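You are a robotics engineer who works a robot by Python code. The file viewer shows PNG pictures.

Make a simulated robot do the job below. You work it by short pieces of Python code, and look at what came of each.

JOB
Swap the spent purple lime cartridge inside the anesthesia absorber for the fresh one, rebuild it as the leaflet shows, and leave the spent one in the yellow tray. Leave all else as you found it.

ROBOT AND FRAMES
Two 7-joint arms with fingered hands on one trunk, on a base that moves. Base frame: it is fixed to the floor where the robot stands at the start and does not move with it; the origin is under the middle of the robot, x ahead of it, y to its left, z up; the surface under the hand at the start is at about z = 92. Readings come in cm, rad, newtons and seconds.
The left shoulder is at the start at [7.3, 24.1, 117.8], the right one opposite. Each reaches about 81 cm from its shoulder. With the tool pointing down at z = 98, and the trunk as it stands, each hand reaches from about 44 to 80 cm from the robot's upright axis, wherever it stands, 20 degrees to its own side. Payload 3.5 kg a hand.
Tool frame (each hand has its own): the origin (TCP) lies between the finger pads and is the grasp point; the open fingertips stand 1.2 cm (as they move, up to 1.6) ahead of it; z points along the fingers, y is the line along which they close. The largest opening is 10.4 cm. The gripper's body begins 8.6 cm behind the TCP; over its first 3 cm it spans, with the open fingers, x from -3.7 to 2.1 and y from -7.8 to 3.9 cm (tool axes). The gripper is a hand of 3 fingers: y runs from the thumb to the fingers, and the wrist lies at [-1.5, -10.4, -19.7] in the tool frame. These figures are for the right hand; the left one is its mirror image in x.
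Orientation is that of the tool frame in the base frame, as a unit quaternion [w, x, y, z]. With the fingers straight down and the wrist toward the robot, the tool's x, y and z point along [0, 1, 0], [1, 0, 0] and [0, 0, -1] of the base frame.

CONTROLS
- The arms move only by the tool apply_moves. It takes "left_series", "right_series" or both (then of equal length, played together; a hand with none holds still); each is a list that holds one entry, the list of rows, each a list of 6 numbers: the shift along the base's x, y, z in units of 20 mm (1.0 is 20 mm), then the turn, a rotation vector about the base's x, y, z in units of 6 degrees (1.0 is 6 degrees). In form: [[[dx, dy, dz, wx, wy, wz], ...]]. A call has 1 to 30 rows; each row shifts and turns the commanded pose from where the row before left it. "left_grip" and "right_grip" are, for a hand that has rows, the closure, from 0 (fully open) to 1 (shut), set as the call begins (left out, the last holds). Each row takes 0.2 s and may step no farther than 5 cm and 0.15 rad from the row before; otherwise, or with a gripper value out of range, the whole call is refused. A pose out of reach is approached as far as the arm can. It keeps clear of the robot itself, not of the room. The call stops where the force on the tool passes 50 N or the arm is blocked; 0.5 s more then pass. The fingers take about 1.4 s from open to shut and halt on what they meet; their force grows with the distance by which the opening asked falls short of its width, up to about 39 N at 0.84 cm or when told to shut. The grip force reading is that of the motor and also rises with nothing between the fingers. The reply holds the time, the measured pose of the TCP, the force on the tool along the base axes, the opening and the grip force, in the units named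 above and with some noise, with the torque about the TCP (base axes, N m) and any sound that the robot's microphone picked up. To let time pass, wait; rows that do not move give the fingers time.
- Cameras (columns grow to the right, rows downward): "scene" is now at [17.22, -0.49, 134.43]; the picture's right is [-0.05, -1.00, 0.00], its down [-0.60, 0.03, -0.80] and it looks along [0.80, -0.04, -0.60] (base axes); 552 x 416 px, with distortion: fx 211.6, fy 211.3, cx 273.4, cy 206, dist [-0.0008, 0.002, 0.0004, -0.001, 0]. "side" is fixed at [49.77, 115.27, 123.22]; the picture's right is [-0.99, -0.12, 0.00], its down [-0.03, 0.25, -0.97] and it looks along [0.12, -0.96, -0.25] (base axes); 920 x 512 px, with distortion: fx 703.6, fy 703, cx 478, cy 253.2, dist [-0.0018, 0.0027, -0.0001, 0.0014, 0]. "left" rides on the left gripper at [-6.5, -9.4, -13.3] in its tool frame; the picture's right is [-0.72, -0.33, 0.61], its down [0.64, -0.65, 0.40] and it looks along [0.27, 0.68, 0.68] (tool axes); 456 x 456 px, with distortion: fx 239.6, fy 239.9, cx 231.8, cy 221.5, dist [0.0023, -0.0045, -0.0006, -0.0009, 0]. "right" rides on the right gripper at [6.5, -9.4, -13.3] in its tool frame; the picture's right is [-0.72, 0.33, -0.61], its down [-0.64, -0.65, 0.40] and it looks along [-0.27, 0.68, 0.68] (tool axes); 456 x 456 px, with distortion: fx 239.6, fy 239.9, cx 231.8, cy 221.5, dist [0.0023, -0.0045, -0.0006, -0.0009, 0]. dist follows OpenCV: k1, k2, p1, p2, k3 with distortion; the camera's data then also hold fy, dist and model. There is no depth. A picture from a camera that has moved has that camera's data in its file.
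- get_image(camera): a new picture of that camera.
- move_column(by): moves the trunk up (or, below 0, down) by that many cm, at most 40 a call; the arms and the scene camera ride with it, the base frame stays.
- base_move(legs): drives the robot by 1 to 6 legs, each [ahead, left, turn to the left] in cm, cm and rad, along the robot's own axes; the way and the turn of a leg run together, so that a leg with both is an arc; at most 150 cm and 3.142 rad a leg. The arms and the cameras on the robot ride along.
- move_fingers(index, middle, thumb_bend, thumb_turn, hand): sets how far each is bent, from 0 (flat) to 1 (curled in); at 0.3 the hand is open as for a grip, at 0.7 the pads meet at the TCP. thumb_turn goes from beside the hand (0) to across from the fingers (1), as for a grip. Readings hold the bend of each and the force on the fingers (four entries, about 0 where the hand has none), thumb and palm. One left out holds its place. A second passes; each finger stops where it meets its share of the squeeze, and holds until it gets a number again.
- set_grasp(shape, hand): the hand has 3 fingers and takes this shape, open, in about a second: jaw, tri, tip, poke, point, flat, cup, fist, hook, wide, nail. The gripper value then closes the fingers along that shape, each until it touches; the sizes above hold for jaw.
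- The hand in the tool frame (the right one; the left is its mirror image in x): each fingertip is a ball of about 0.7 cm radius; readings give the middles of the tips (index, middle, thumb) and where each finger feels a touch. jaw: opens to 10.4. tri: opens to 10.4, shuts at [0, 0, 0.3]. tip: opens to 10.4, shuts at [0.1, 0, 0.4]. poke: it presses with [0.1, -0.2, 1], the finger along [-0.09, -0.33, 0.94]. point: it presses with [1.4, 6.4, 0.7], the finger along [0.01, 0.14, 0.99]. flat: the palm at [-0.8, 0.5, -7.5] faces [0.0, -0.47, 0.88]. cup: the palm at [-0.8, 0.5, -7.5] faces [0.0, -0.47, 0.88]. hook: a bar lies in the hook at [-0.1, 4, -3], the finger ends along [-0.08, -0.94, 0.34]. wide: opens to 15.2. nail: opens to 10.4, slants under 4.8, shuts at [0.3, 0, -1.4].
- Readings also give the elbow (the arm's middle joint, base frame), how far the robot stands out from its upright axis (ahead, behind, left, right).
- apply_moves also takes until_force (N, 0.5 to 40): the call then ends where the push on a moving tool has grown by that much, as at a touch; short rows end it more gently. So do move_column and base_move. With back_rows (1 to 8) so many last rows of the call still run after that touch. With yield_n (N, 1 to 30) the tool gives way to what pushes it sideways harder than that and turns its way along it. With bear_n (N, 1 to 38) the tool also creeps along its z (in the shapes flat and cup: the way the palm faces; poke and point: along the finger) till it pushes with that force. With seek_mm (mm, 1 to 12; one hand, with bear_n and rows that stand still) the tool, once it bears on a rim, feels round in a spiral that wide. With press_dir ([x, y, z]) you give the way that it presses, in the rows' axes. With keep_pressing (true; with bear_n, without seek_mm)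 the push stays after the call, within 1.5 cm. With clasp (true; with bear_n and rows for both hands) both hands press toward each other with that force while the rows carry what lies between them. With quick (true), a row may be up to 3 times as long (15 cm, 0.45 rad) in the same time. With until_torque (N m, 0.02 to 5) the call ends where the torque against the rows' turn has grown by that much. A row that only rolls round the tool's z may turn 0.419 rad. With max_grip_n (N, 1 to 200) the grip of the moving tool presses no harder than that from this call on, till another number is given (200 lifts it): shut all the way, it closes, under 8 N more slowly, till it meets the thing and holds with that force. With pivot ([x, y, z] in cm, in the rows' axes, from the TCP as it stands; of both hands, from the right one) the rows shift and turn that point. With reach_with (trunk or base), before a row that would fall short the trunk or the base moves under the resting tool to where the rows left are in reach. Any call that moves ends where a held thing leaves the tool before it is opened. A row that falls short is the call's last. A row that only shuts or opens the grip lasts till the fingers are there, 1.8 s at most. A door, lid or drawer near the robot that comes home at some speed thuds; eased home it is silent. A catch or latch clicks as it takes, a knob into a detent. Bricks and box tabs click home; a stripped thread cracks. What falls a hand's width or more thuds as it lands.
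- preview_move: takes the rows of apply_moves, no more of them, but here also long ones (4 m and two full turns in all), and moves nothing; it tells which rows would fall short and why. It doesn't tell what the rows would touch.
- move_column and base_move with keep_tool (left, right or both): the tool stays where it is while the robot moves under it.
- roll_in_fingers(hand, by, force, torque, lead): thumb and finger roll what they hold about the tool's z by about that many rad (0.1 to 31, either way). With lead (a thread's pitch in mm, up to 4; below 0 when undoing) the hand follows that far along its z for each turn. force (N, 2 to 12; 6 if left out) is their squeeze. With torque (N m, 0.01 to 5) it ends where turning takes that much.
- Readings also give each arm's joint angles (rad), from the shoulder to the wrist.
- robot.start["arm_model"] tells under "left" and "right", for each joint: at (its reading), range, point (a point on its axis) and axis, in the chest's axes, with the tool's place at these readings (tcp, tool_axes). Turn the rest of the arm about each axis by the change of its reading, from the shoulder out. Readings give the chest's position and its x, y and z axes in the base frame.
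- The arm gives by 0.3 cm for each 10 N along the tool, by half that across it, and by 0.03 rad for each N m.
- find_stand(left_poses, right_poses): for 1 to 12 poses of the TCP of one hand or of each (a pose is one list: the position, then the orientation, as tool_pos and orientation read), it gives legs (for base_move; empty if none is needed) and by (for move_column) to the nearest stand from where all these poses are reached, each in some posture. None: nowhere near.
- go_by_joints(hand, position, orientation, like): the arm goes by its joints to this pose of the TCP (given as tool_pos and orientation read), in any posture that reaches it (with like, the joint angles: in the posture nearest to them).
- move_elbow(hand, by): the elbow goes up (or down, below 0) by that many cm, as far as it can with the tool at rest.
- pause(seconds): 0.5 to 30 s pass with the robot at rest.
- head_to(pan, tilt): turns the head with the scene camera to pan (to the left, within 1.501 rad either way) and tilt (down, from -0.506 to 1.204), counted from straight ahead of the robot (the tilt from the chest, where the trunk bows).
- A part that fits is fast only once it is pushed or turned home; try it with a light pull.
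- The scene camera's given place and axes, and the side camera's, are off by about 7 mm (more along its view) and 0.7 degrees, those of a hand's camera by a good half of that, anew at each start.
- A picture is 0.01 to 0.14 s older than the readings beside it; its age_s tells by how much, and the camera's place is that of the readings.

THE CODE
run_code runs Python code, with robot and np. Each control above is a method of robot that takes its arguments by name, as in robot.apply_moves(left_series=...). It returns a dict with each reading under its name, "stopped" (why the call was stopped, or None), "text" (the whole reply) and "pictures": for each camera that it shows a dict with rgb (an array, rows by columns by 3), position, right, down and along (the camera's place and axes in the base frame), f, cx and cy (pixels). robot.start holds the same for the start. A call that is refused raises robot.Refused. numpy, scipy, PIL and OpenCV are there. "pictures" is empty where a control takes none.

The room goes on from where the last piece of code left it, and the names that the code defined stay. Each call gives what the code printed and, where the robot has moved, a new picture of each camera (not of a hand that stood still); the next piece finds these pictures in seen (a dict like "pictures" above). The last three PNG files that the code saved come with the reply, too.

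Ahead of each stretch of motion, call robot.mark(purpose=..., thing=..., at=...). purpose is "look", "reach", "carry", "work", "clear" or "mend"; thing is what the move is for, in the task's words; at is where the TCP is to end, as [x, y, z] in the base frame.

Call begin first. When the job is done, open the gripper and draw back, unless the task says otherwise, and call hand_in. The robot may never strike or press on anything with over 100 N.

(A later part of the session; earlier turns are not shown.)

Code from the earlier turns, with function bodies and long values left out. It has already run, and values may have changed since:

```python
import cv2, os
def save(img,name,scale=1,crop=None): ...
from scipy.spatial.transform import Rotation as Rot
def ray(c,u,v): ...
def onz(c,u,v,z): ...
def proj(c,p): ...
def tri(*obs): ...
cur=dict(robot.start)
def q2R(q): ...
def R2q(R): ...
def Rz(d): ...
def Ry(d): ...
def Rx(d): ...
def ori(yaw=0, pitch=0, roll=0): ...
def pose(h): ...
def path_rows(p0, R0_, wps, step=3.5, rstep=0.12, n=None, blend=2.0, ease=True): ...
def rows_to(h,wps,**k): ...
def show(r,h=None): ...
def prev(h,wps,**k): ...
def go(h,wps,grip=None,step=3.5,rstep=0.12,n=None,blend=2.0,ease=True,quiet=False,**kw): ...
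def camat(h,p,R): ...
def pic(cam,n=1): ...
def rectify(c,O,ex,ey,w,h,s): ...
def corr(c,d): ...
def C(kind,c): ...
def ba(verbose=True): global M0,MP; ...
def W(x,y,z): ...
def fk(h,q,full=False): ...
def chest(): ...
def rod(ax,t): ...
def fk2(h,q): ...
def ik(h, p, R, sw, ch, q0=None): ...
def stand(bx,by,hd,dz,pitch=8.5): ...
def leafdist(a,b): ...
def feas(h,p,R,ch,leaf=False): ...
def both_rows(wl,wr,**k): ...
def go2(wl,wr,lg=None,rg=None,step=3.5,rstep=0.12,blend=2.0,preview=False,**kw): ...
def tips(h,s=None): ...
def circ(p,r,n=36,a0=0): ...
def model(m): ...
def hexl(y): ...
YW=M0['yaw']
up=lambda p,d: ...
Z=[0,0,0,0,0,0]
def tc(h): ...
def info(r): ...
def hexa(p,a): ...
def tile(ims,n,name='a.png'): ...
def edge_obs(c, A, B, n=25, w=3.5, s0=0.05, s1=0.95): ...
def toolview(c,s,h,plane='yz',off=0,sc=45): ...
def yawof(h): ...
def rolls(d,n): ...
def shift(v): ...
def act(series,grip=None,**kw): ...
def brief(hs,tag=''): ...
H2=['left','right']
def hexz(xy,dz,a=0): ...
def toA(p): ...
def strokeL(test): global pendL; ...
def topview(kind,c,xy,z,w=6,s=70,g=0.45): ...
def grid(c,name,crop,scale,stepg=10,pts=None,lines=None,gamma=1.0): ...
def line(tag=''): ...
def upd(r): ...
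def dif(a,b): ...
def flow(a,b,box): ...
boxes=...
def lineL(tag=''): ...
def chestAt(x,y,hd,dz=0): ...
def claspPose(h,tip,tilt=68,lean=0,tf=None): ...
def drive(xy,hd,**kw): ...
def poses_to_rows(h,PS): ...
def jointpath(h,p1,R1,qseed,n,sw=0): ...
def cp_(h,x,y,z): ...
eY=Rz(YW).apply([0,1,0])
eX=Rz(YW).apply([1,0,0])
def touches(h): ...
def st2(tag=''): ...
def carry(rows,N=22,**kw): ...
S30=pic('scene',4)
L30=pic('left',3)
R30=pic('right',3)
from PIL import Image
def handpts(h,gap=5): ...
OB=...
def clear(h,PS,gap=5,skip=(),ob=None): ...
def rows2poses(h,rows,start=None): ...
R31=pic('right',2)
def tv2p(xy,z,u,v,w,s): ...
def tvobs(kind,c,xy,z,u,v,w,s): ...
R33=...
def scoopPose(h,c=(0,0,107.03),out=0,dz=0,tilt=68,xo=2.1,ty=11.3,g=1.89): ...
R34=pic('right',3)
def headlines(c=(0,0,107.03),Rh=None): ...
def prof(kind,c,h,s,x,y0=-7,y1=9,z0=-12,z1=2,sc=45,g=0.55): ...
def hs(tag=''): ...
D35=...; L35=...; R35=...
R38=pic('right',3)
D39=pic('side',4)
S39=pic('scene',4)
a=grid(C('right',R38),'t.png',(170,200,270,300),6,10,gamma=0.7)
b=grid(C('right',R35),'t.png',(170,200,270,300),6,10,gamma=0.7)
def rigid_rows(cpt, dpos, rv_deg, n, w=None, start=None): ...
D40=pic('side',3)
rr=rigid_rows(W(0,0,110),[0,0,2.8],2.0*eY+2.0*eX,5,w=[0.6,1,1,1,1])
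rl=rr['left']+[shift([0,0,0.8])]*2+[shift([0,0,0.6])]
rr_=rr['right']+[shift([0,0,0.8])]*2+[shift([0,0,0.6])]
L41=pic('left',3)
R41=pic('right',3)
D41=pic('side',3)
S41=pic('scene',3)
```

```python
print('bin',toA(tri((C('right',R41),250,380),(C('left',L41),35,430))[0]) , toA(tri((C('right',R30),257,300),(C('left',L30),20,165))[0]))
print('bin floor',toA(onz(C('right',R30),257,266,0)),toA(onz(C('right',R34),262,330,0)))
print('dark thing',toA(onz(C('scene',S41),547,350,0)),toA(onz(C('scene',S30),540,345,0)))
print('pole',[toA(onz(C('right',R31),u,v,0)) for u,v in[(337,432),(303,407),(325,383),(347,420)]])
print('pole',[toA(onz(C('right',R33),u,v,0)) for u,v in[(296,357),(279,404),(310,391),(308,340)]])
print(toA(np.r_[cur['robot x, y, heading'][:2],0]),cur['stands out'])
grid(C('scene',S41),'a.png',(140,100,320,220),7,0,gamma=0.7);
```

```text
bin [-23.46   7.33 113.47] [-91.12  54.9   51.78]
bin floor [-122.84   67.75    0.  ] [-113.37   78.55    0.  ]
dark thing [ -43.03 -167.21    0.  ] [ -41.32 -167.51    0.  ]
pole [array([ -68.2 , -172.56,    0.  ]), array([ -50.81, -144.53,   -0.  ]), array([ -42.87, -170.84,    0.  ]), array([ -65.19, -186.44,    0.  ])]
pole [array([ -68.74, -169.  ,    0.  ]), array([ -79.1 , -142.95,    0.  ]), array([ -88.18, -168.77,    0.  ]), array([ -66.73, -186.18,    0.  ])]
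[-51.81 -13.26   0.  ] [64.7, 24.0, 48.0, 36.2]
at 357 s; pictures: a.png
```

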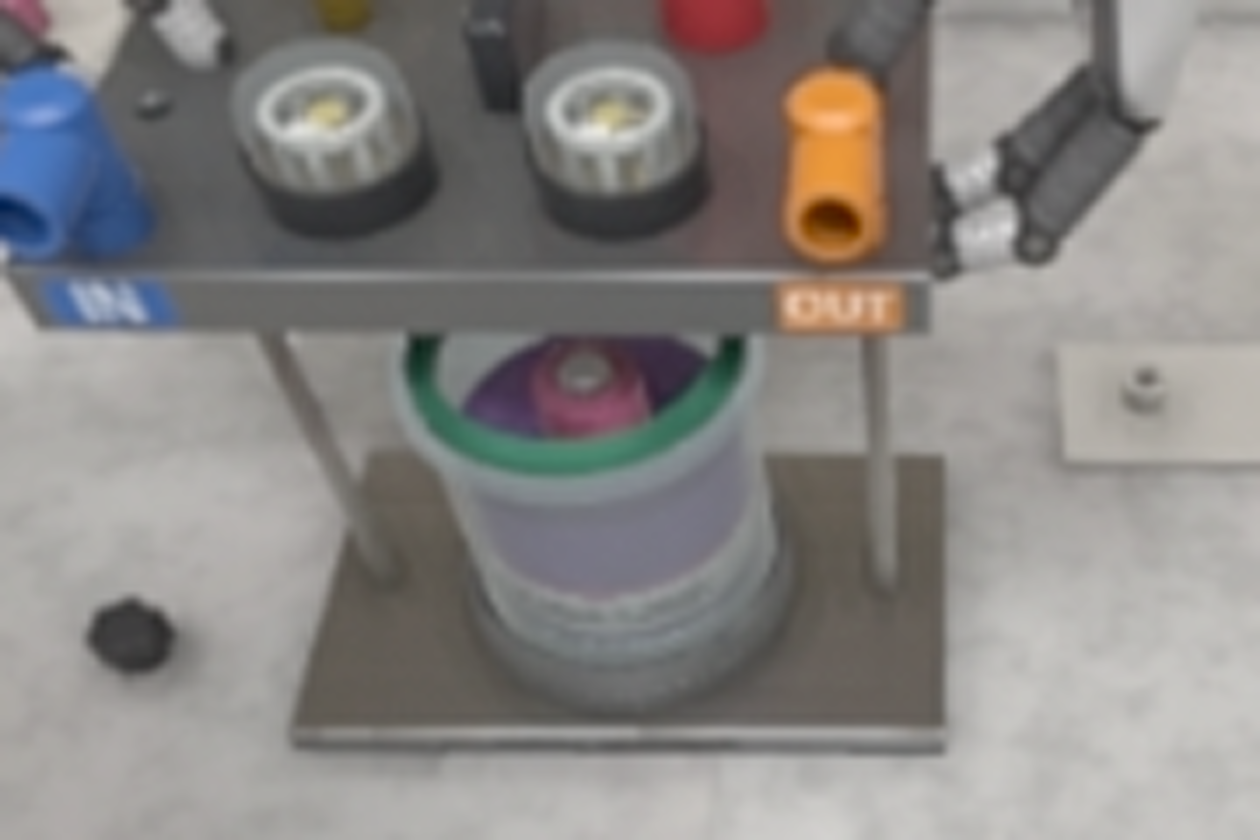

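```python
standB=np.array(cur['robot x, y, heading'])
tgt=standB[:2]+(-3.75*eX-62.35*eY)[:2]
drive(tgt,np.degrees(standB[2]));hs('drove')
L42=pic('left',2);R42=pic('right',2);D42=pic('side',2);S42=pic('scene',2);cur42=dict(cur)
```

```text
base [15.64, -83.62, 0.135] None [64.7, 24.0, 47.9, 36.2]
drove l t 361.4 tcp [ -1.35 -51.74 116.04] F [ 1.19  4.48 -6.8 ] M [-0.38 -0.07 -0.01] gap 2.6 gf 10.0 ff [9.2, 6.4, 0.1, 0.1, 8.2, 0.0] bend [0.56, 0.56, 0.65, 1.0] 
    tips [ -1.02 -50.44 113.89  -2.68 -50.4  114.03  -1.31 -52.58 116.61] touch [[-0.83, -49.35, 114.04], [-2.6, -50.34, 114.11], [-1.15, -53.28, 116.27]]
drove r t 361.4 tcp [ -5.14 -73.07 115.74] F [-0.69 -3.74 -5.9 ] M [ 0.56 -0.06  0.01] gap 2.21 gf 13.9 ff [12.7, 7.8, 0.1, 0.0, 14.1, 0.0] bend [0.59, 0.58, 0.65, 1.0] 
    tips [ -4.7  -74.04 113.73  -6.44 -74.13 113.78  -5.03 -72.27 116.36] touch [[-4.66, -75.06, 113.88], [-6.49, -74.12, 113.9], [-5.12, -71.61, 116.19]]
at 361 s; pictures: scene, right, left, side
```

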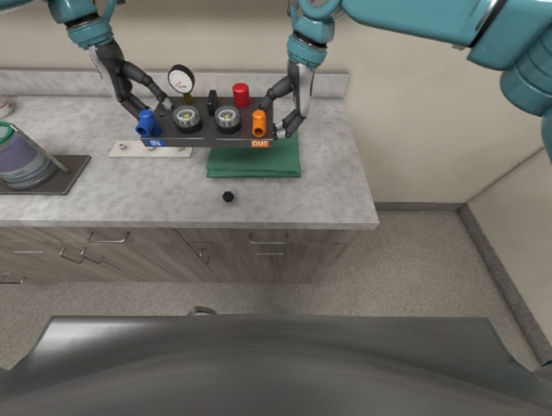

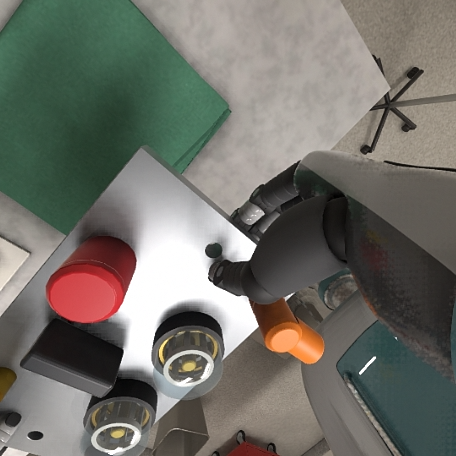

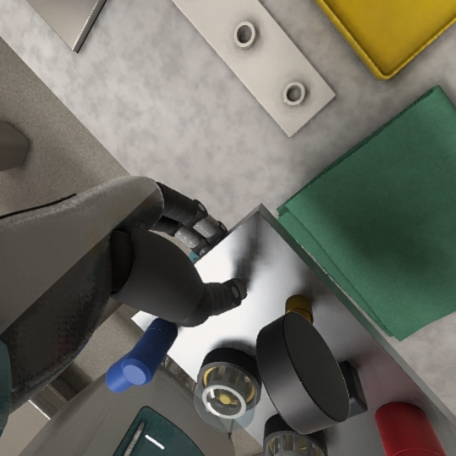

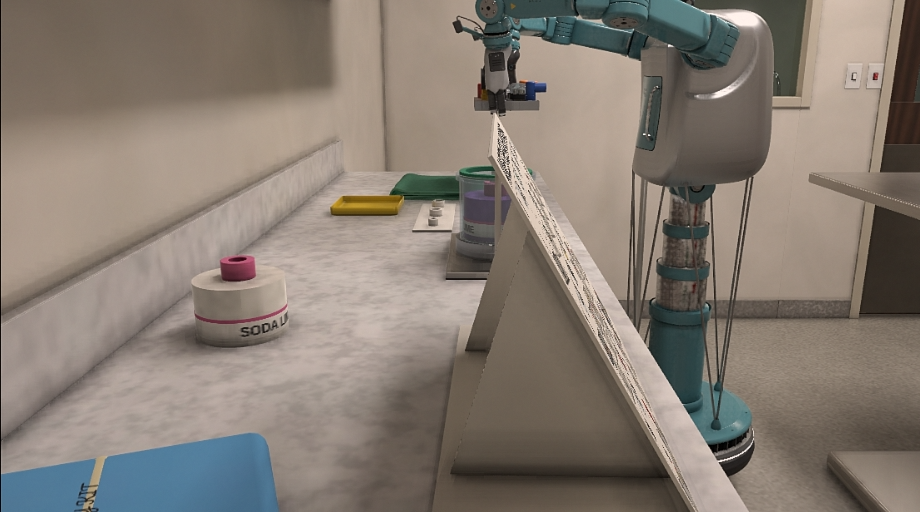

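```python
HF={'cR':(7.416,-12.907,2.11),'cL':(7.416,12.907,2.11),'hR':(0,-10.7,2.11),'hL':(0,10.7,2.11),'cap':(4.604,-5.906,5.80),'or':(-5.60,-10.31,6.29),'bl':(-5.60,10.31,6.29),'dR':(-3.569,-3.968,4.2),'dL':(-3.569,3.968,4.2)}
def hW(x,P):
    return W(*(np.array(x[:3])+Rot.from_rotvec(np.radians(x[3:])).apply(P)))
def hrect(c,x,P,w,s=20):
    O=hW(x,np.array(P)+[w/2,w/2,0]);a=hW(x,np.array(P)+[w/2,w/2-1,0])-O;b=hW(x,np.array(P)+[w/2-1,w/2,0])-O
    return rectify(c,O,a,b,w,w,s),O,a,b
x35=np.array([0,0,107.03,0,0,0.])
x42=np.array([-3.7,-62.25,113.95,0,0,0.])
ims=[]
for c,x,ks in[(C('right',R35),x35,['cR','hR','cap','or','dR','dL','hL']),(C('right',R42),x42,['cR','hR','cap','or','dR','dL','hL']),(C('left',L35),x35,['cL','hL','cap','bl','dL','dR','hR']),(C('left',L42),x42,['cL','hL','cap','bl','dL','dR','hR'])]:
    for k in ks:
        im=hrect(c,x,HF[k],5,40)[0].copy();cv2.drawMarker(im,(100,100),(0,255,0));ims.append(im)
tile(ims,7,'a.png')
cS=C('scene',S42)
pts=np.array([W(-9.2,-62.3,94.55)]);fp=[np.array([W(-3.7+a*7.42,-62.25+b*12.9,94.3) for a,b in[(1,1),(1,-1),(-1,-1),(-1,1),(1,1)]])]
a=grid(cS,'t.png',(170,130,320,230),5,0,pts=pts,lines=fp,gamma=0.8);b=grid(C('left',L42),'t.png',(230,130,430,380),2,0,lines=fp,gamma=0.8)
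Image.fromarray(np.hstack([a,b])).save('b.png');os.remove('t.png')
```

```text
at 361 s; pictures: a.png, b.png
```

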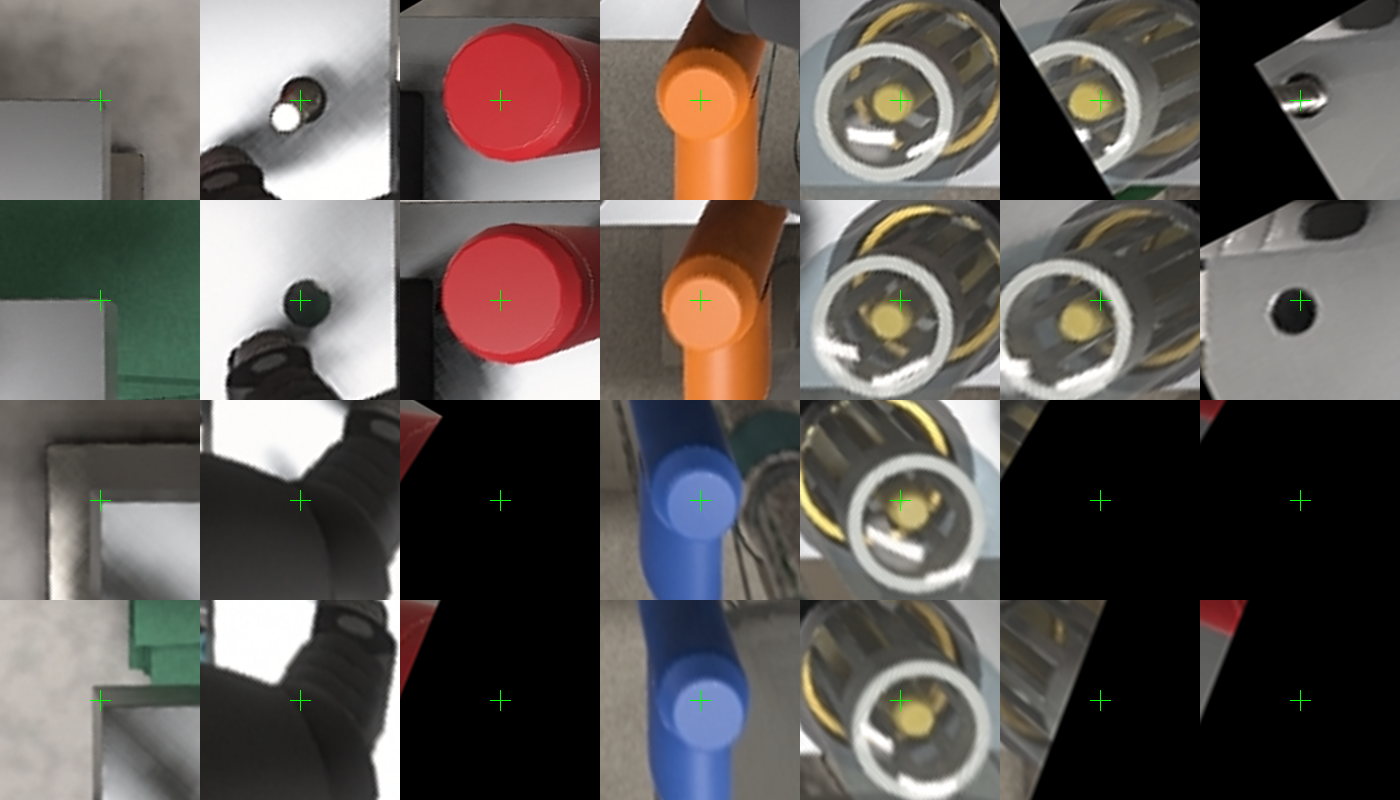

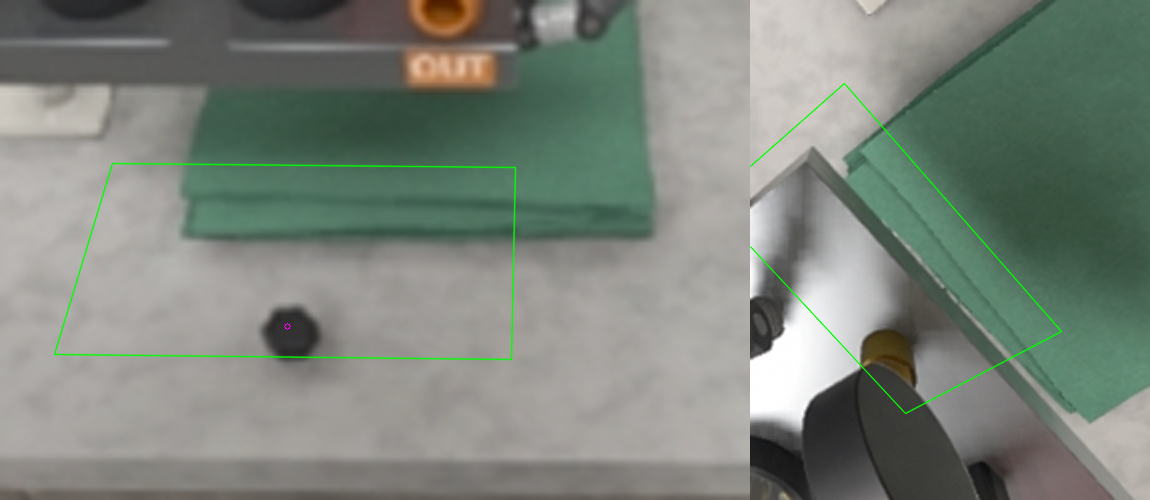

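```python
w=np.array([0.4,0.8,1,1,1,1,1,0.8,0.5,0.3]);w=w/w.sum()
rw=[shift([0,0,-18.2*x]) for x in w]
t=robot.preview_move(left_series=[rw+[shift([0,0,-2])]],right_series=[rw+[shift([0,0,-2])]])['text'];print(t)
if 'every row' in t:
    act({'left':rw,'right':rw});hs('low')
    if cur['stopped'] is None:
        rw=[shift([0,0,-0.2])]*8
        act({'left':rw,'right':rw},until_force=4);hs('touch')
    L43=pic('left',2);R43=pic('right',2);D43=pic('side',2);S43=pic('scene',2);cur43=dict(cur)
```

```text
every row is in reach
left fingertips at the last pose, as now bent (base frame): [[66.9, -51.4, 93.6], [65.2, -51.6, 93.8], [66.8, -53.6, 96.5]]
right fingertips at the last pose, as now bent (base frame): [[66.1, -75.1, 93.7], [64.4, -75.4, 93.7], [65.6, -73.4, 96.3]]
low l t 363.9 tcp [ -1.28 -51.67  97.76] F [ 1.04  2.59 -8.  ] M [-0.34 -0.04  0.03] gap 2.67 gf 12.5 ff [8.2, 6.3, 0.0, 0.0, 6.6, 0.1] bend [0.57, 0.56, 0.65, 1.0] 
    tips [ -0.8  -50.31  95.43  -2.61 -50.32  95.76  -1.3  -52.42  98.47] touch [[-0.82, -49.17, 95.9], [-2.57, -50.39, 95.94], [-1.0, -53.23, 97.97]]
low r t 363.9 tcp [ -5.23 -72.84  97.58] F [-0.69 -3.74 -5.7 ] M [ 0.64 -0.06  0.03] gap 2.26 gf 15.2 ff [13.3, 8.2, 0.0, 0.1, 15.8, 0.0] bend [0.59, 0.58, 0.65, 1.0] 
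    tips [ -4.79 -73.82  95.56  -6.55 -73.98  95.6   -5.15 -72.03  98.35] touch [[-4.71, -74.8, 95.7], [-6.5, -73.91, 95.74], [-5.21, -71.27, 98.01]]
touch l t 366.1 tcp [ -1.39 -51.73  96.4 ] F [ 1.55  2.62 -6.1 ] M [-0.35 -0.07  0.  ] gap 2.66 gf 11.7 ff [8.3, 6.2, 0.1, 0.0, 8.3, 0.0] bend [0.57, 0.56, 0.65, 1.0] 
    tips [ -0.92 -50.49  94.25  -2.72 -50.39  94.39  -1.37 -52.6   97.18] touch [[-0.82, -49.24, 94.51], [-2.72, -50.42, 94.55], [-1.14, -53.25, 96.65]]
touch r t 366.1 tcp [ -5.12 -73.17  96.07] F [ 0.02 -2.93 -2.6 ] M [0.61 0.02 0.  ] gap 2.23 gf 15.3 ff [13.6, 7.5, 0.0, 0.0, 18.0, 0.0] bend [0.6, 0.59, 0.65, 1.0] 
    tips [ -4.77 -74.05  94.13  -6.35 -74.22  94.24  -5.04 -72.36  96.84] touch [[-4.76, -74.85, 94.29], [-6.43, -74.22, 94.23], [-5.51, -71.73, 96.53]]
at 366 s; pictures: scene, right, left, side
```

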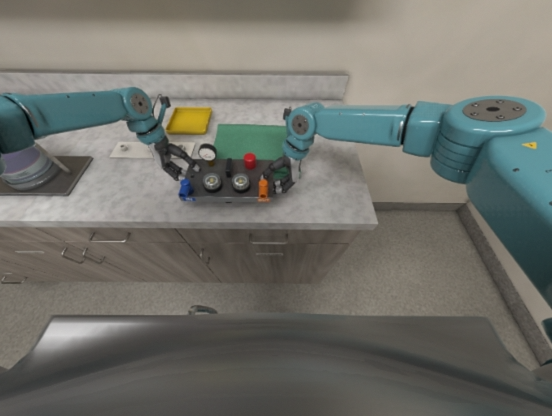

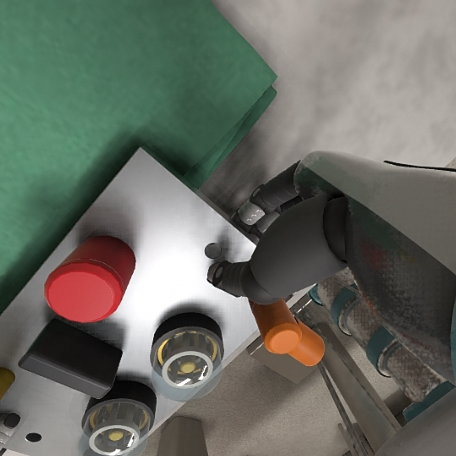

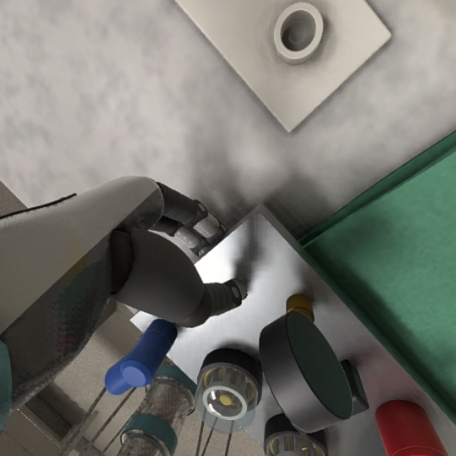

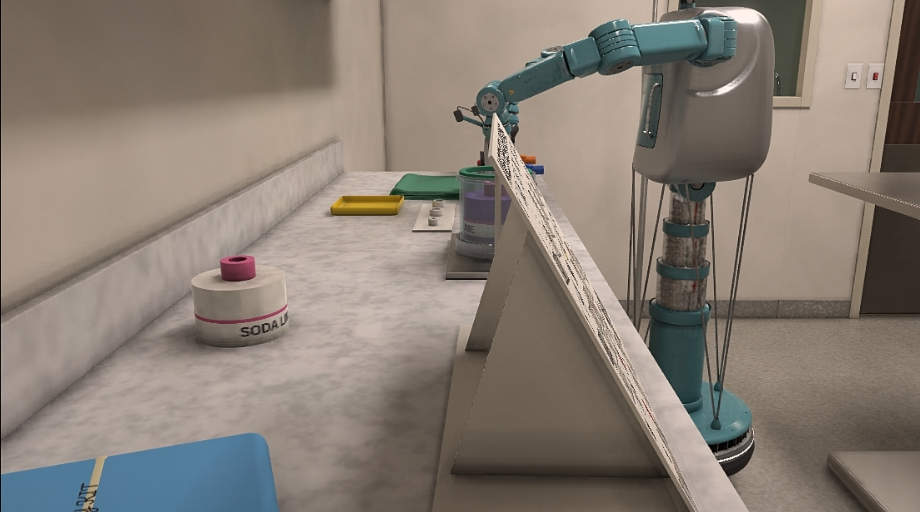

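```python
act({'left':[shift([0,0,-0.17])]*3+[Z,Z],'right':[shift([0,0,-0.08])]*3+[Z,Z]});hs('down')
L44=pic('left',2);R44=pic('right',2);S44=pic('scene',3);cur44=dict(cur)
grid(C('scene',S44),'a.png',(150,130,320,220),7,0,gamma=0.7);
```

```text
down l t 367.5 tcp [ -1.37 -51.82  96.06] F [ 0.94  4.   -0.89] M [-0.45  0.04  0.02] gap 2.61 gf 14.5 ff [8.1, 5.0, 0.0, 0.0, 12.8, 0.0] bend [0.57, 0.57, 0.65, 1.0] 
    tips [ -1.01 -50.56  93.86  -2.71 -50.59  94.05  -1.35 -52.81  96.88] touch [[-0.94, -49.43, 94.26], [-2.66, -50.57, 94.22], [-1.6, -53.49, 96.44]]
down r t 367.5 tcp [ -5.11 -73.03  96.03] F [ 0.41 -4.63  1.42] M [ 0.53  0.09 -0.07] gap 2.24 gf 14.2 ff [10.8, 6.2, 0.1, 0.0, 18.3, 0.0] bend [0.61, 0.6, 0.64, 1.0] 
    tips [ -4.77 -73.9   94.09  -6.47 -73.95  94.33  -4.87 -72.15  96.85] touch [[-4.58, -74.77, 94.41], [-6.5, -74.05, 94.43], [-5.5, -71.46, 96.51]]
at 367 s; pictures: scene, left, side, a.png
```

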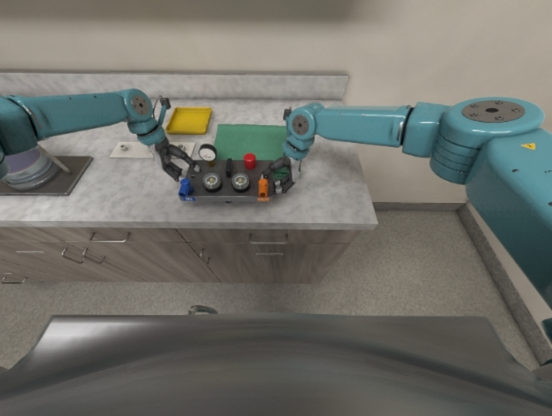

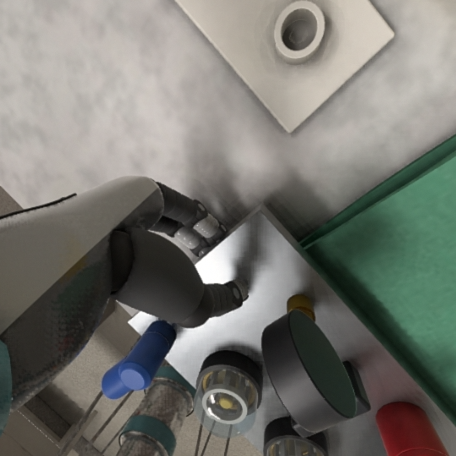

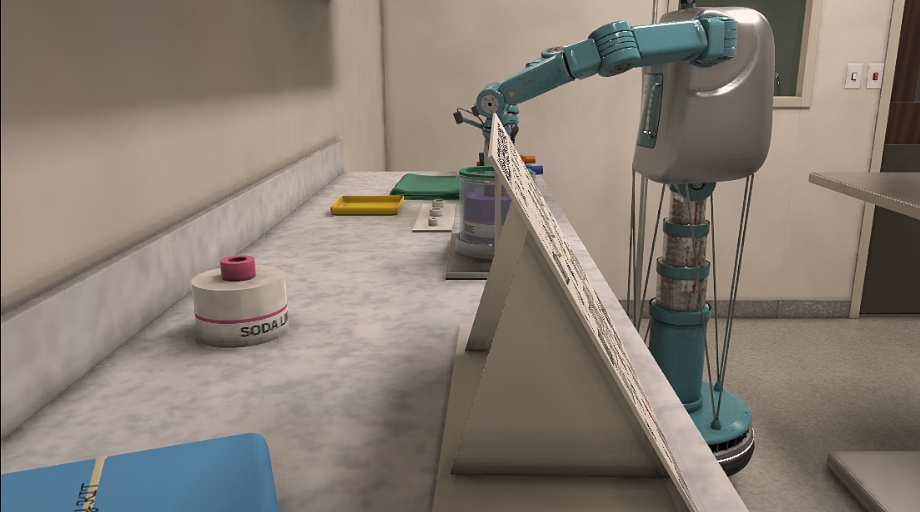

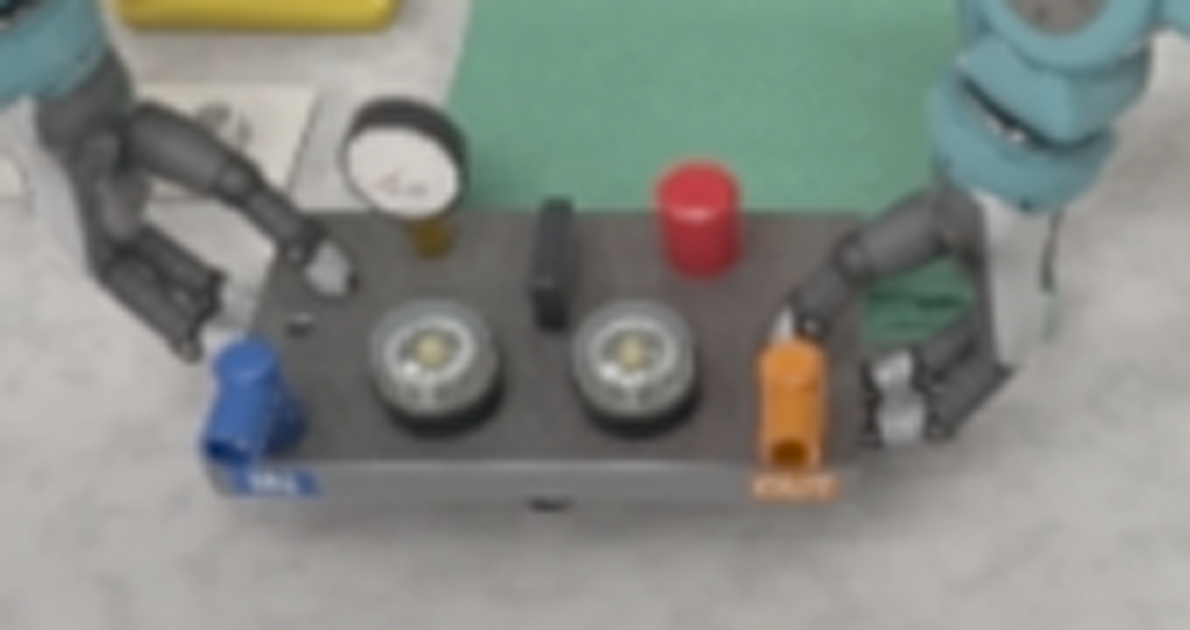

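```python
D45=pic('side',8);S45=pic('scene',6)
def ring(r,z,c=(0,0),n=60): return np.array([W(c[0]+r*np.cos(t),c[1]+r*np.sin(t),z) for t in np.linspace(0,2*np.pi,n)])
a=grid(C('side',D45),'a.png',(448,155,548,265),10,10,gamma=0.7)
grid(C('scene',S45),'b.png',(0,105,100,205),9,10,gamma=0.8)
grid(C('scene',S41),'c.png',(190,135,260,205),13,10,gamma=0.8);
```

```text
at 367 s; pictures: a.png, b.png, c.png
```

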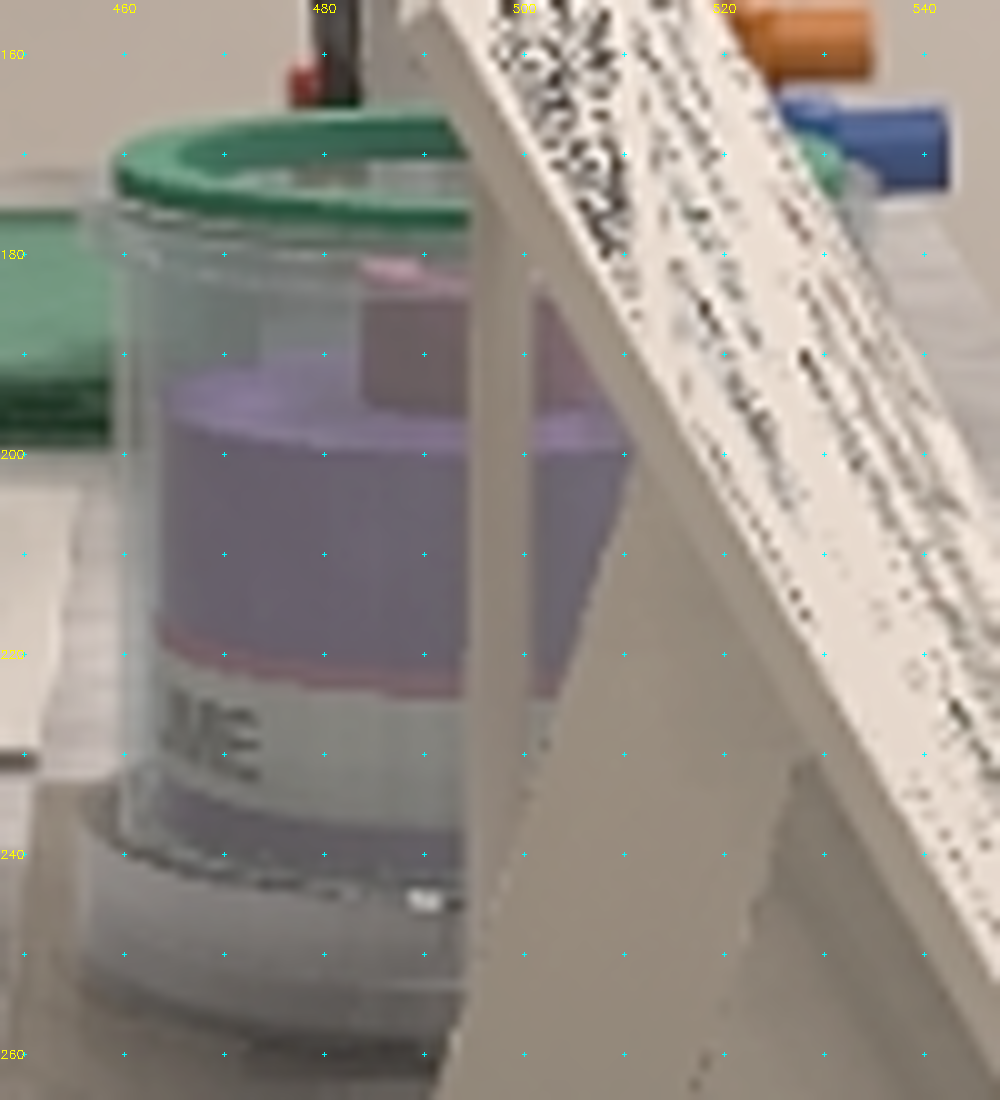

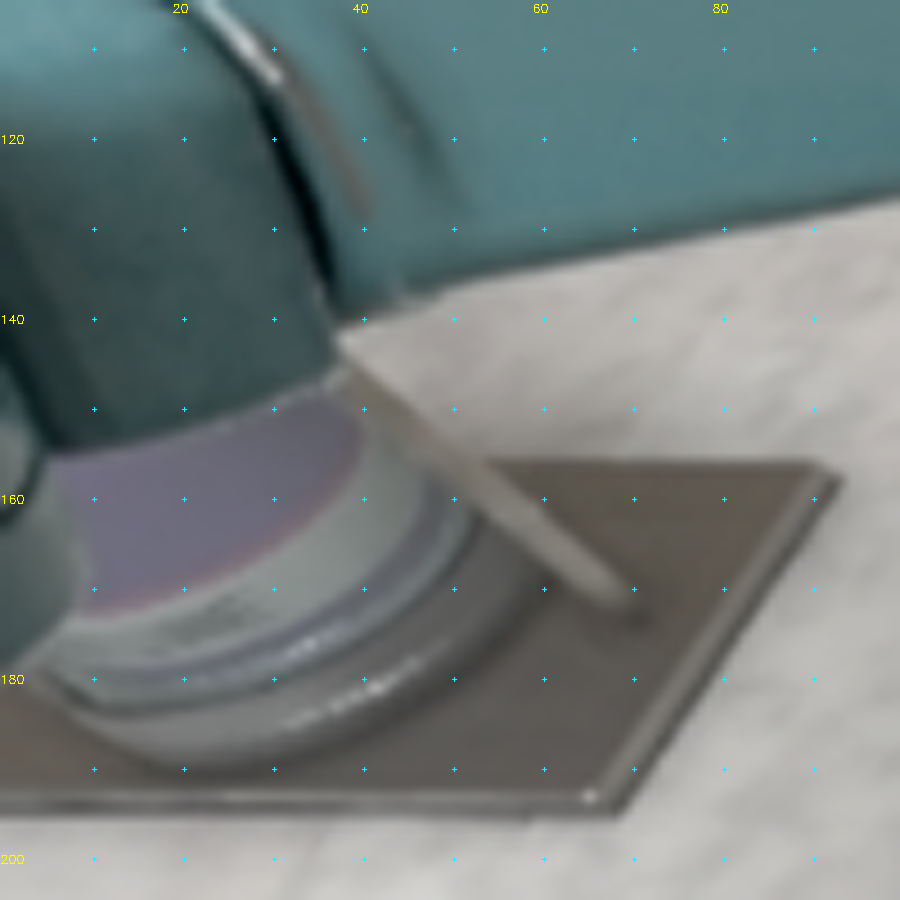

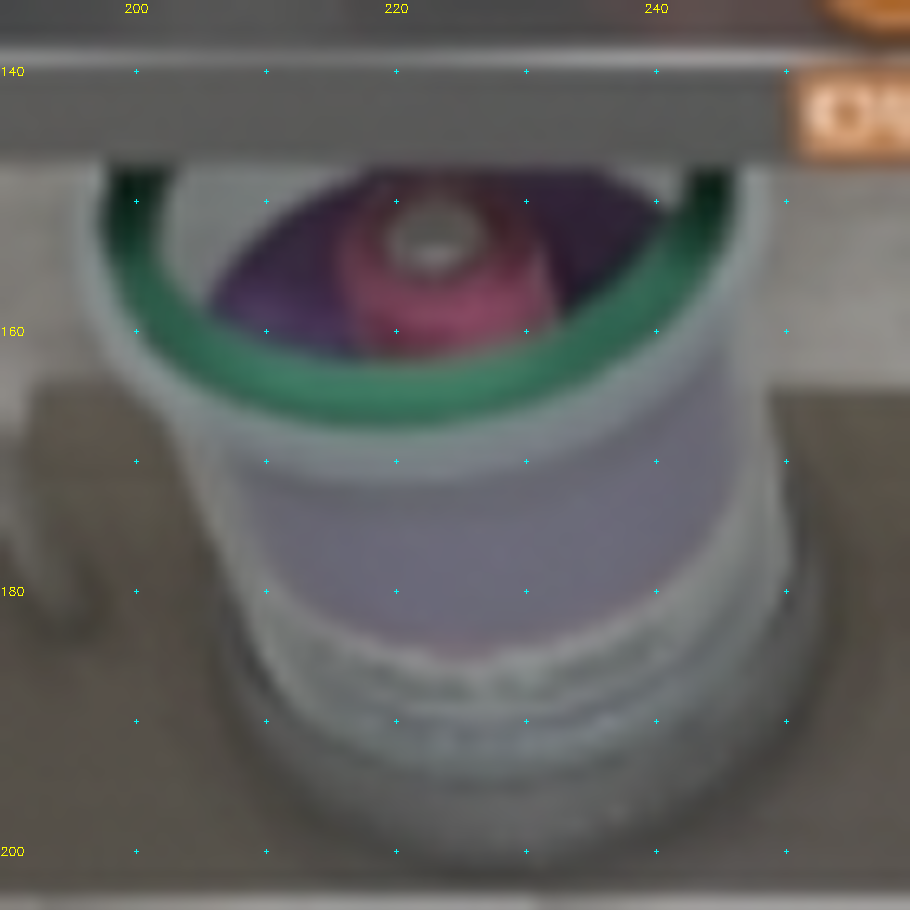

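```python
def stA(x,y,hd): 
    p=W(x,y,0);return p[0],p[1],YW+hd
def oA(yaw,pitch=0,roll=0): return ori(YW+yaw,pitch,roll)
def robpt(x,y,z,rb=None):
    rb=np.array(cur['robot x, y, heading']) if rb is None else rb
    return np.r_[rb[:2],0]+Rot.from_euler('z',rb[2]).apply([x,y,z])
ch=chest();print(ch[0],toA(np.r_[cur['robot x, y, heading'][:2],0]))
for p in[(30,30,112),(34,30,112),(36,28,116)]: print('left park',p,feas('left',robpt(*p),pose('left')[1],ch))
for st_ in[(-42.5,-10,15),(-43,-13,10)]:
  for dz in(0,):
    ch=chestAt(*stA(*st_),dz);print(st_,dz)
    for tag,p,R in[('gasket',W(4.76,2.75,106.6),oA(30,28)),('gasket up',W(4.76,2.75,117),oA(30,28)),('lay',W(0.4,-23,93.6),oA(15,28)),('collar',W(0,0,104),oA(25,9)),('collar up',W(0,0,117),oA(25,9)),('tray',W(27.7,-42.3,100.3),oA(-5,9)),('tray up',W(27.7,-42.3,107),oA(-5,9))]:
        print('  %-10s'%tag,feas('right',p,R,ch))
for st_ in[(-42.5,13,37),(-42.5,18,37),(-42.5,20,45),(-42.5,24,40)]:
    ch=chestAt(*stA(*st_),0);print(st_,toA(ch[0]+ch[1]@np.array([2,-24.05,0])))
    for tag,p,R in[('fresh',W(31.9,35.3,100.3),oA(30,9)),('fresh up',W(31.9,35.3,117),oA(30,9))]:
        print('  %-10s'%tag,feas('right',p,R,ch,True))
```

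```text
[ 18.25 -83.18 130.  ] [-55.98 -75.95   0.  ]
left park (30, 30, 112) -0.49j6 -0.17j6  0.16j6 -0.31j3 -0.64j3 -0.75j3 -0.78j6
left park (34, 30, 112) -0.47j6 -0.16j6  0.16j6  0.39j4 -0.31j3 -0.57j3 -0.76j6
left park (36, 28, 116) -0.48j6 -0.17j6  0.13j6  0.42j6 -0.10j3 -0.44j3 -0.81j6
(-42.5, -10, 15) 0
  gasket      0.41j4  0.41j4  0.41j4  0.41j4  0.41j4  0.25j3 -0.13j2
  gasket up   0.33j6  0.34j4  0.34j4  0.34j4  0.34j4  0.34j4  0.18j3
  lay         0.18j4  0.18j4  0.18j4  0.18j4 -0.58j2 -0.37j2 -0.09j2
  collar      0.23j6  0.26j6  0.35j6  0.38j4  0.38j4  0.30j3  0.11j3
  collar up  -0.13j6 -0.04j6  0.14j6  0.35j4  0.35j4  0.35j4  0.27j3
  tray        0.85j6  0.95j6  1.08j6  1.15j4  0.55j3  0.31j2  0.44j2
  tray up     0.68j6  0.80j6  0.95j6  1.08j4  0.38j3 -0.13j3  0.46j2
(-43, -13, 10) 0
  gasket      0.45j2  0.58j2  0.60j4  0.60j4  0.54j3  0.31j3  0.11j3
  gasket up   0.34j2  0.44j6  0.50j6  0.53j4  0.53j4  0.47j3  0.26j3
  lay         0.25j4  0.25j4  0.25j4 -0.75j2 -0.56j2 -0.28j2  0.02j2
  collar      0.30j6  0.33j6  0.42j6  0.57j6  0.53j2  0.36j3  0.17j3
  collar up  -0.02j6  0.06j6  0.22j6  0.44j6  0.55j4  0.51j2  0.35j3
  tray        0.88j6  0.96j6  1.08j6  1.11j3  0.58j3  0.21j2  0.35j2
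  tray up     0.71j6  0.81j6  0.95j6  1.05j3  0.50j3  0.04j3  0.35j2
(-42.5, 13, 37) [-24.34  -3.31 129.87]
  fresh       0.63j2/19  0.73j4/19  0.73j4/20  0.73j4/20  0.63j3/20  0.26j3/20  0.27j2/15
  fresh up    0.66j2/22  0.77j2/24  0.84j4/25  0.84j4/26  0.60j3/26  0.23j3/26  0.25j2/17
(-42.5, 18, 37) [-24.34   1.69 129.87]
  fresh       0.74j2/19  0.88j2/20  0.98j2/20  0.99j4/20  0.61j3/20  0.22j3/20  0.27j2/13
  fresh up    0.62j6/21  0.72j6/24  0.85j6/25  0.98j3/26  0.55j3/26  0.16j3/26  0.27j2/13
(-42.5, 20, 45) [-22.25   6.37 129.87]
  fresh       0.86j6/19  0.95j6/20  1.07j6/21  1.13j3/21  0.57j3/21  0.21j2/ 7  0.34j2/11
  fresh up    0.50j6/21  0.62j6/24  0.78j6/25  0.93j3/26  0.37j3/27 -0.07j3/27  0.39j2/ 9
(-42.5, 24, 40) [-23.52   8.66 129.87]
  fresh       0.87j6/18  0.97j6/19  1.10j6/20  1.11j3/20  0.57j3/21  0.18j2/ 6  0.32j2/10
  fresh up    0.51j6/20  0.64j6/23  0.81j6/25  0.94j3/26  0.40j3/26 -0.03j3/27  0.36j2/ 8
at 367 s; pictures: none, as the robot has not moved
```

```python
standP=np.array(cur['robot x, y, heading']);parkS=dict(cur)
robot.mark(purpose='clear',thing='absorber head',at=(pose('right')[0]-2.6*eY).tolist())
act({'left':[Z],'right':[Z]},{'left':0.585,'right':0.61});hs('open')
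openS=dict(cur)
act({'left':[shift(0.87*eY)]*3,'right':[shift(-0.87*eY)]*3});hs('out')
outS=dict(cur)
L46=pic('left',3);R46=pic('right',3);S46=pic('scene',3)
grid(C('scene',S46),'a.png',(150,130,320,220),7,0,gamma=0.7);
```

```text
open l t 369.6 tcp [ -1.35 -51.94  95.67] F [ 0.41  1.12 -0.02] M [-0.03  0.01 -0.04] gap 4.29 gf 0.0 ff [1.2, 0.1, 0.0, 0.1, 0.1, 0.0] bend [0.52, 0.53, 0.54, 1.0] 
    tips [ -1.06 -50.48  93.13  -2.7  -50.33  93.34  -1.1  -54.03  97.65] touch [[-0.92, -49.31, 94.03], None, None]
open r t 369.6 tcp [ -5.23 -73.1   95.8 ] F [ 0.19 -0.94  0.31] M [ 0.01  0.01 -0.01] gap 4.3 gf 0.1 ff [0.0, 0.0, 0.0, 0.1, 0.1, 0.0] bend [0.55, 0.55, 0.53, 1.0] 
    tips [ -4.88 -74.48  93.33  -6.58 -74.52  93.47  -4.91 -71.17  97.9 ] touch [None, None, None]
out l t 370.8 tcp [ -1.31 -49.34  95.62] F [ 0.03 -0.51  0.4 ] M [0.01 0.04 0.  ] gap 4.36 gf 0.0 ff [0.1, 0.0, 0.1, 0.1, 0.0, 0.1] bend [0.54, 0.53, 0.54, 1.0] 
    tips [ -1.   -47.79  93.2   -2.66 -47.73  93.29  -1.06 -51.43  97.6 ] touch [None, None, None]
out r t 370.8 tcp [ -5.17 -75.57  95.78] F [-0.48  0.16 -0.2 ] M [-0.02 -0.04 -0.02] gap 4.3 gf 0.0 ff [0.1, 0.0, 0.1, 0.0, 0.0, 0.0] bend [0.55, 0.55, 0.53, 1.0] 
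    tips [ -4.82 -76.96  93.31  -6.52 -77.    93.45  -4.97 -73.59  97.96] touch [None, None, None]
at 371 s; pictures: scene, right, left, side, a.png
```

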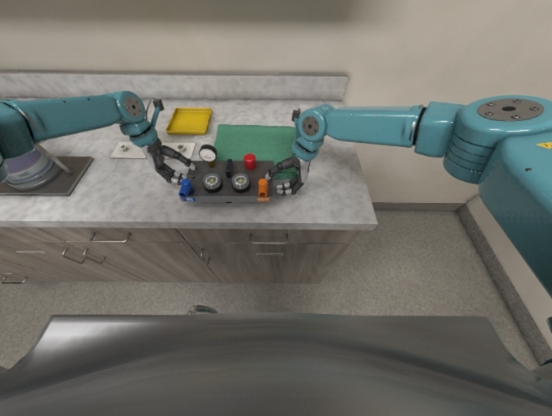

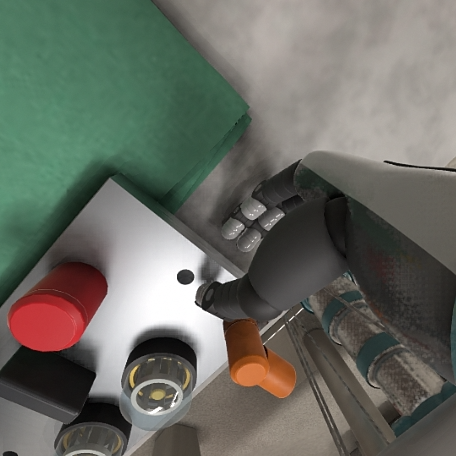

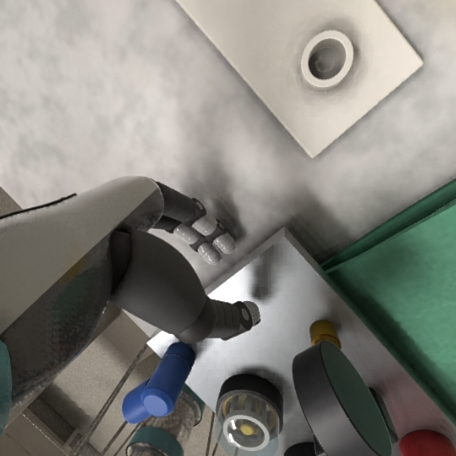

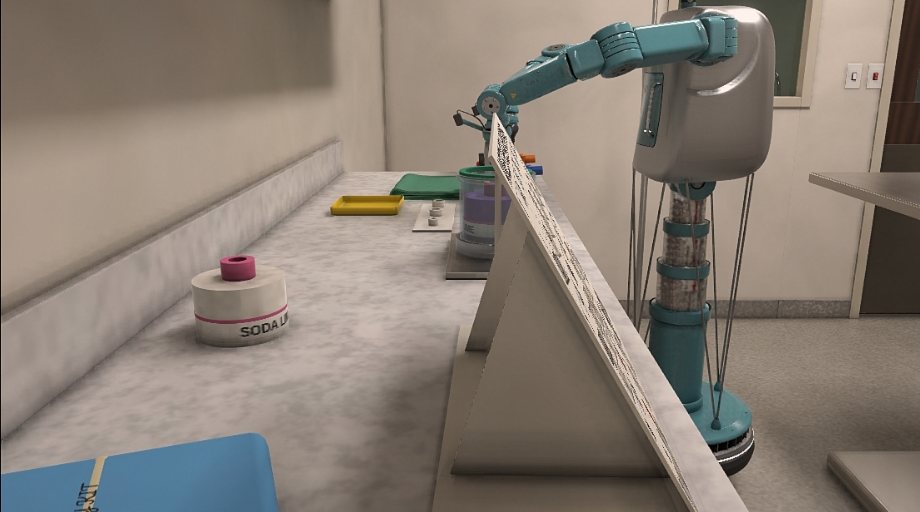

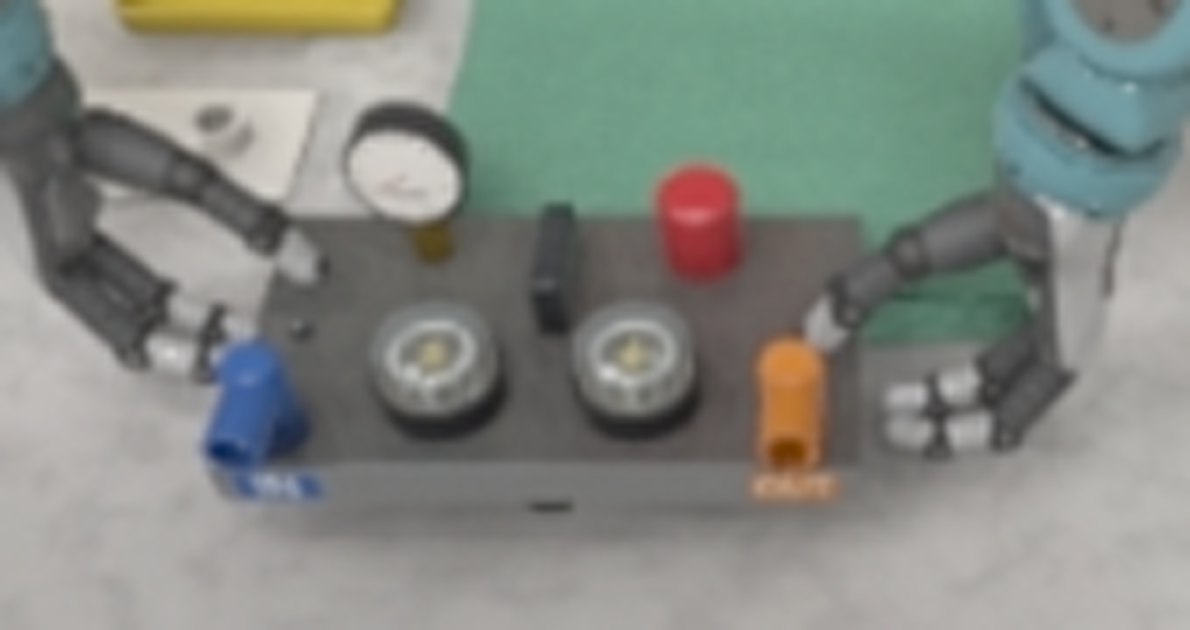

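```python
SC=(-43.5,-12,12);bx,by,bh=stA(*SC);rbC=np.array([bx,by,np.radians(bh)])
def torob(p,R,rb): 
    Q=Rot.from_euler('z',-rb[2]);return Q.apply(np.array(p)-np.r_[rb[:2],0]),Q*R
def fromrob(p,R,rb): 
    Q=Rot.from_euler('z',rb[2]);return Q.apply(p)+np.r_[rb[:2],0],Q*R
GY=28;oG=oA(GY,28);gdir=Rz(YW+GY).apply([1,0,0])
gP=W(0,0,106.6)+5.5*gdir
pre=fromrob(*torob(up(gP,9)-1.5*gdir,oG,rbC),standP);print(toA(pre[0]))
OBP={'head':(-11.1,3.8,-75.2,-49.3,94,96.5),'elbR':(-13,-8,-73.8,-71.3,96,100.7),'elbL':(-13,-8,-53.2,-50.7,96,100.7),'gauge':(0.3,1.9,-59,-53.5,96,104.3),'cap':(-.7,2.5,-69.8,-66.5,96,100.2),'domes':(-10,-4.5,-69,-55.5,96,100),'towel':OB['towel'],'counter':OB['counter'],'shelf':OB['shelf']}
pl,Rl=pose('left');pr,Rr=pose('right')
wl=[(up(pl,7)+1.0*eY,Rl),(robpt(36,28,116),Rl)]
wr=[(up(pr,8)-1.5*eY,Rr),(up(pr,15)-1.5*eY,Rot.from_rotvec((pre[1]*Rr.inv()).as_rotvec()*0.25)*Rr),pre]
a,b=both_rows(wl,wr,step=4,rstep=0.14)
print(len(a),clear('left',rows2poses('left',a),4.3,ob=OBP),clear('right',rows2poses('right',b),4.3,ob=OBP))
t=robot.preview_move(left_series=[a],right_series=[b])['text'];print(t)
```

```text
[ -7.11 -71.91 115.6 ]
20 {'head': (0.8, 0, 12), 'elbL': (4.1, 7, 12), 'gauge': (1.7, 0, 24), 'domes': (4.5, 0, 24), 'towel': (3.6, 0, 24), 'counter': (0.8, 0, 0)} {'head': (1.3, 0, 0), 'elbR': (2.1, 0, 24), 'cap': (5.1, 0, 24), 'domes': (4.1, 0, 24), 'towel': (2.5, 0, 4), 'counter': (2.0, 0, 0)}
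every row is in reach
left fingertips at the last pose, as now bent (base frame): [[47.6, -49.5, 113.7], [45.9, -49.7, 113.8], [48.0, -53.2, 118.1]]
right fingertips at the last pose, as now bent (base frame): [[65.7, -71.9, 116.5], [66.4, -73.4, 116.7], [61.4, -74.4, 114.0]]
at 371 s; pictures: scene, side
```

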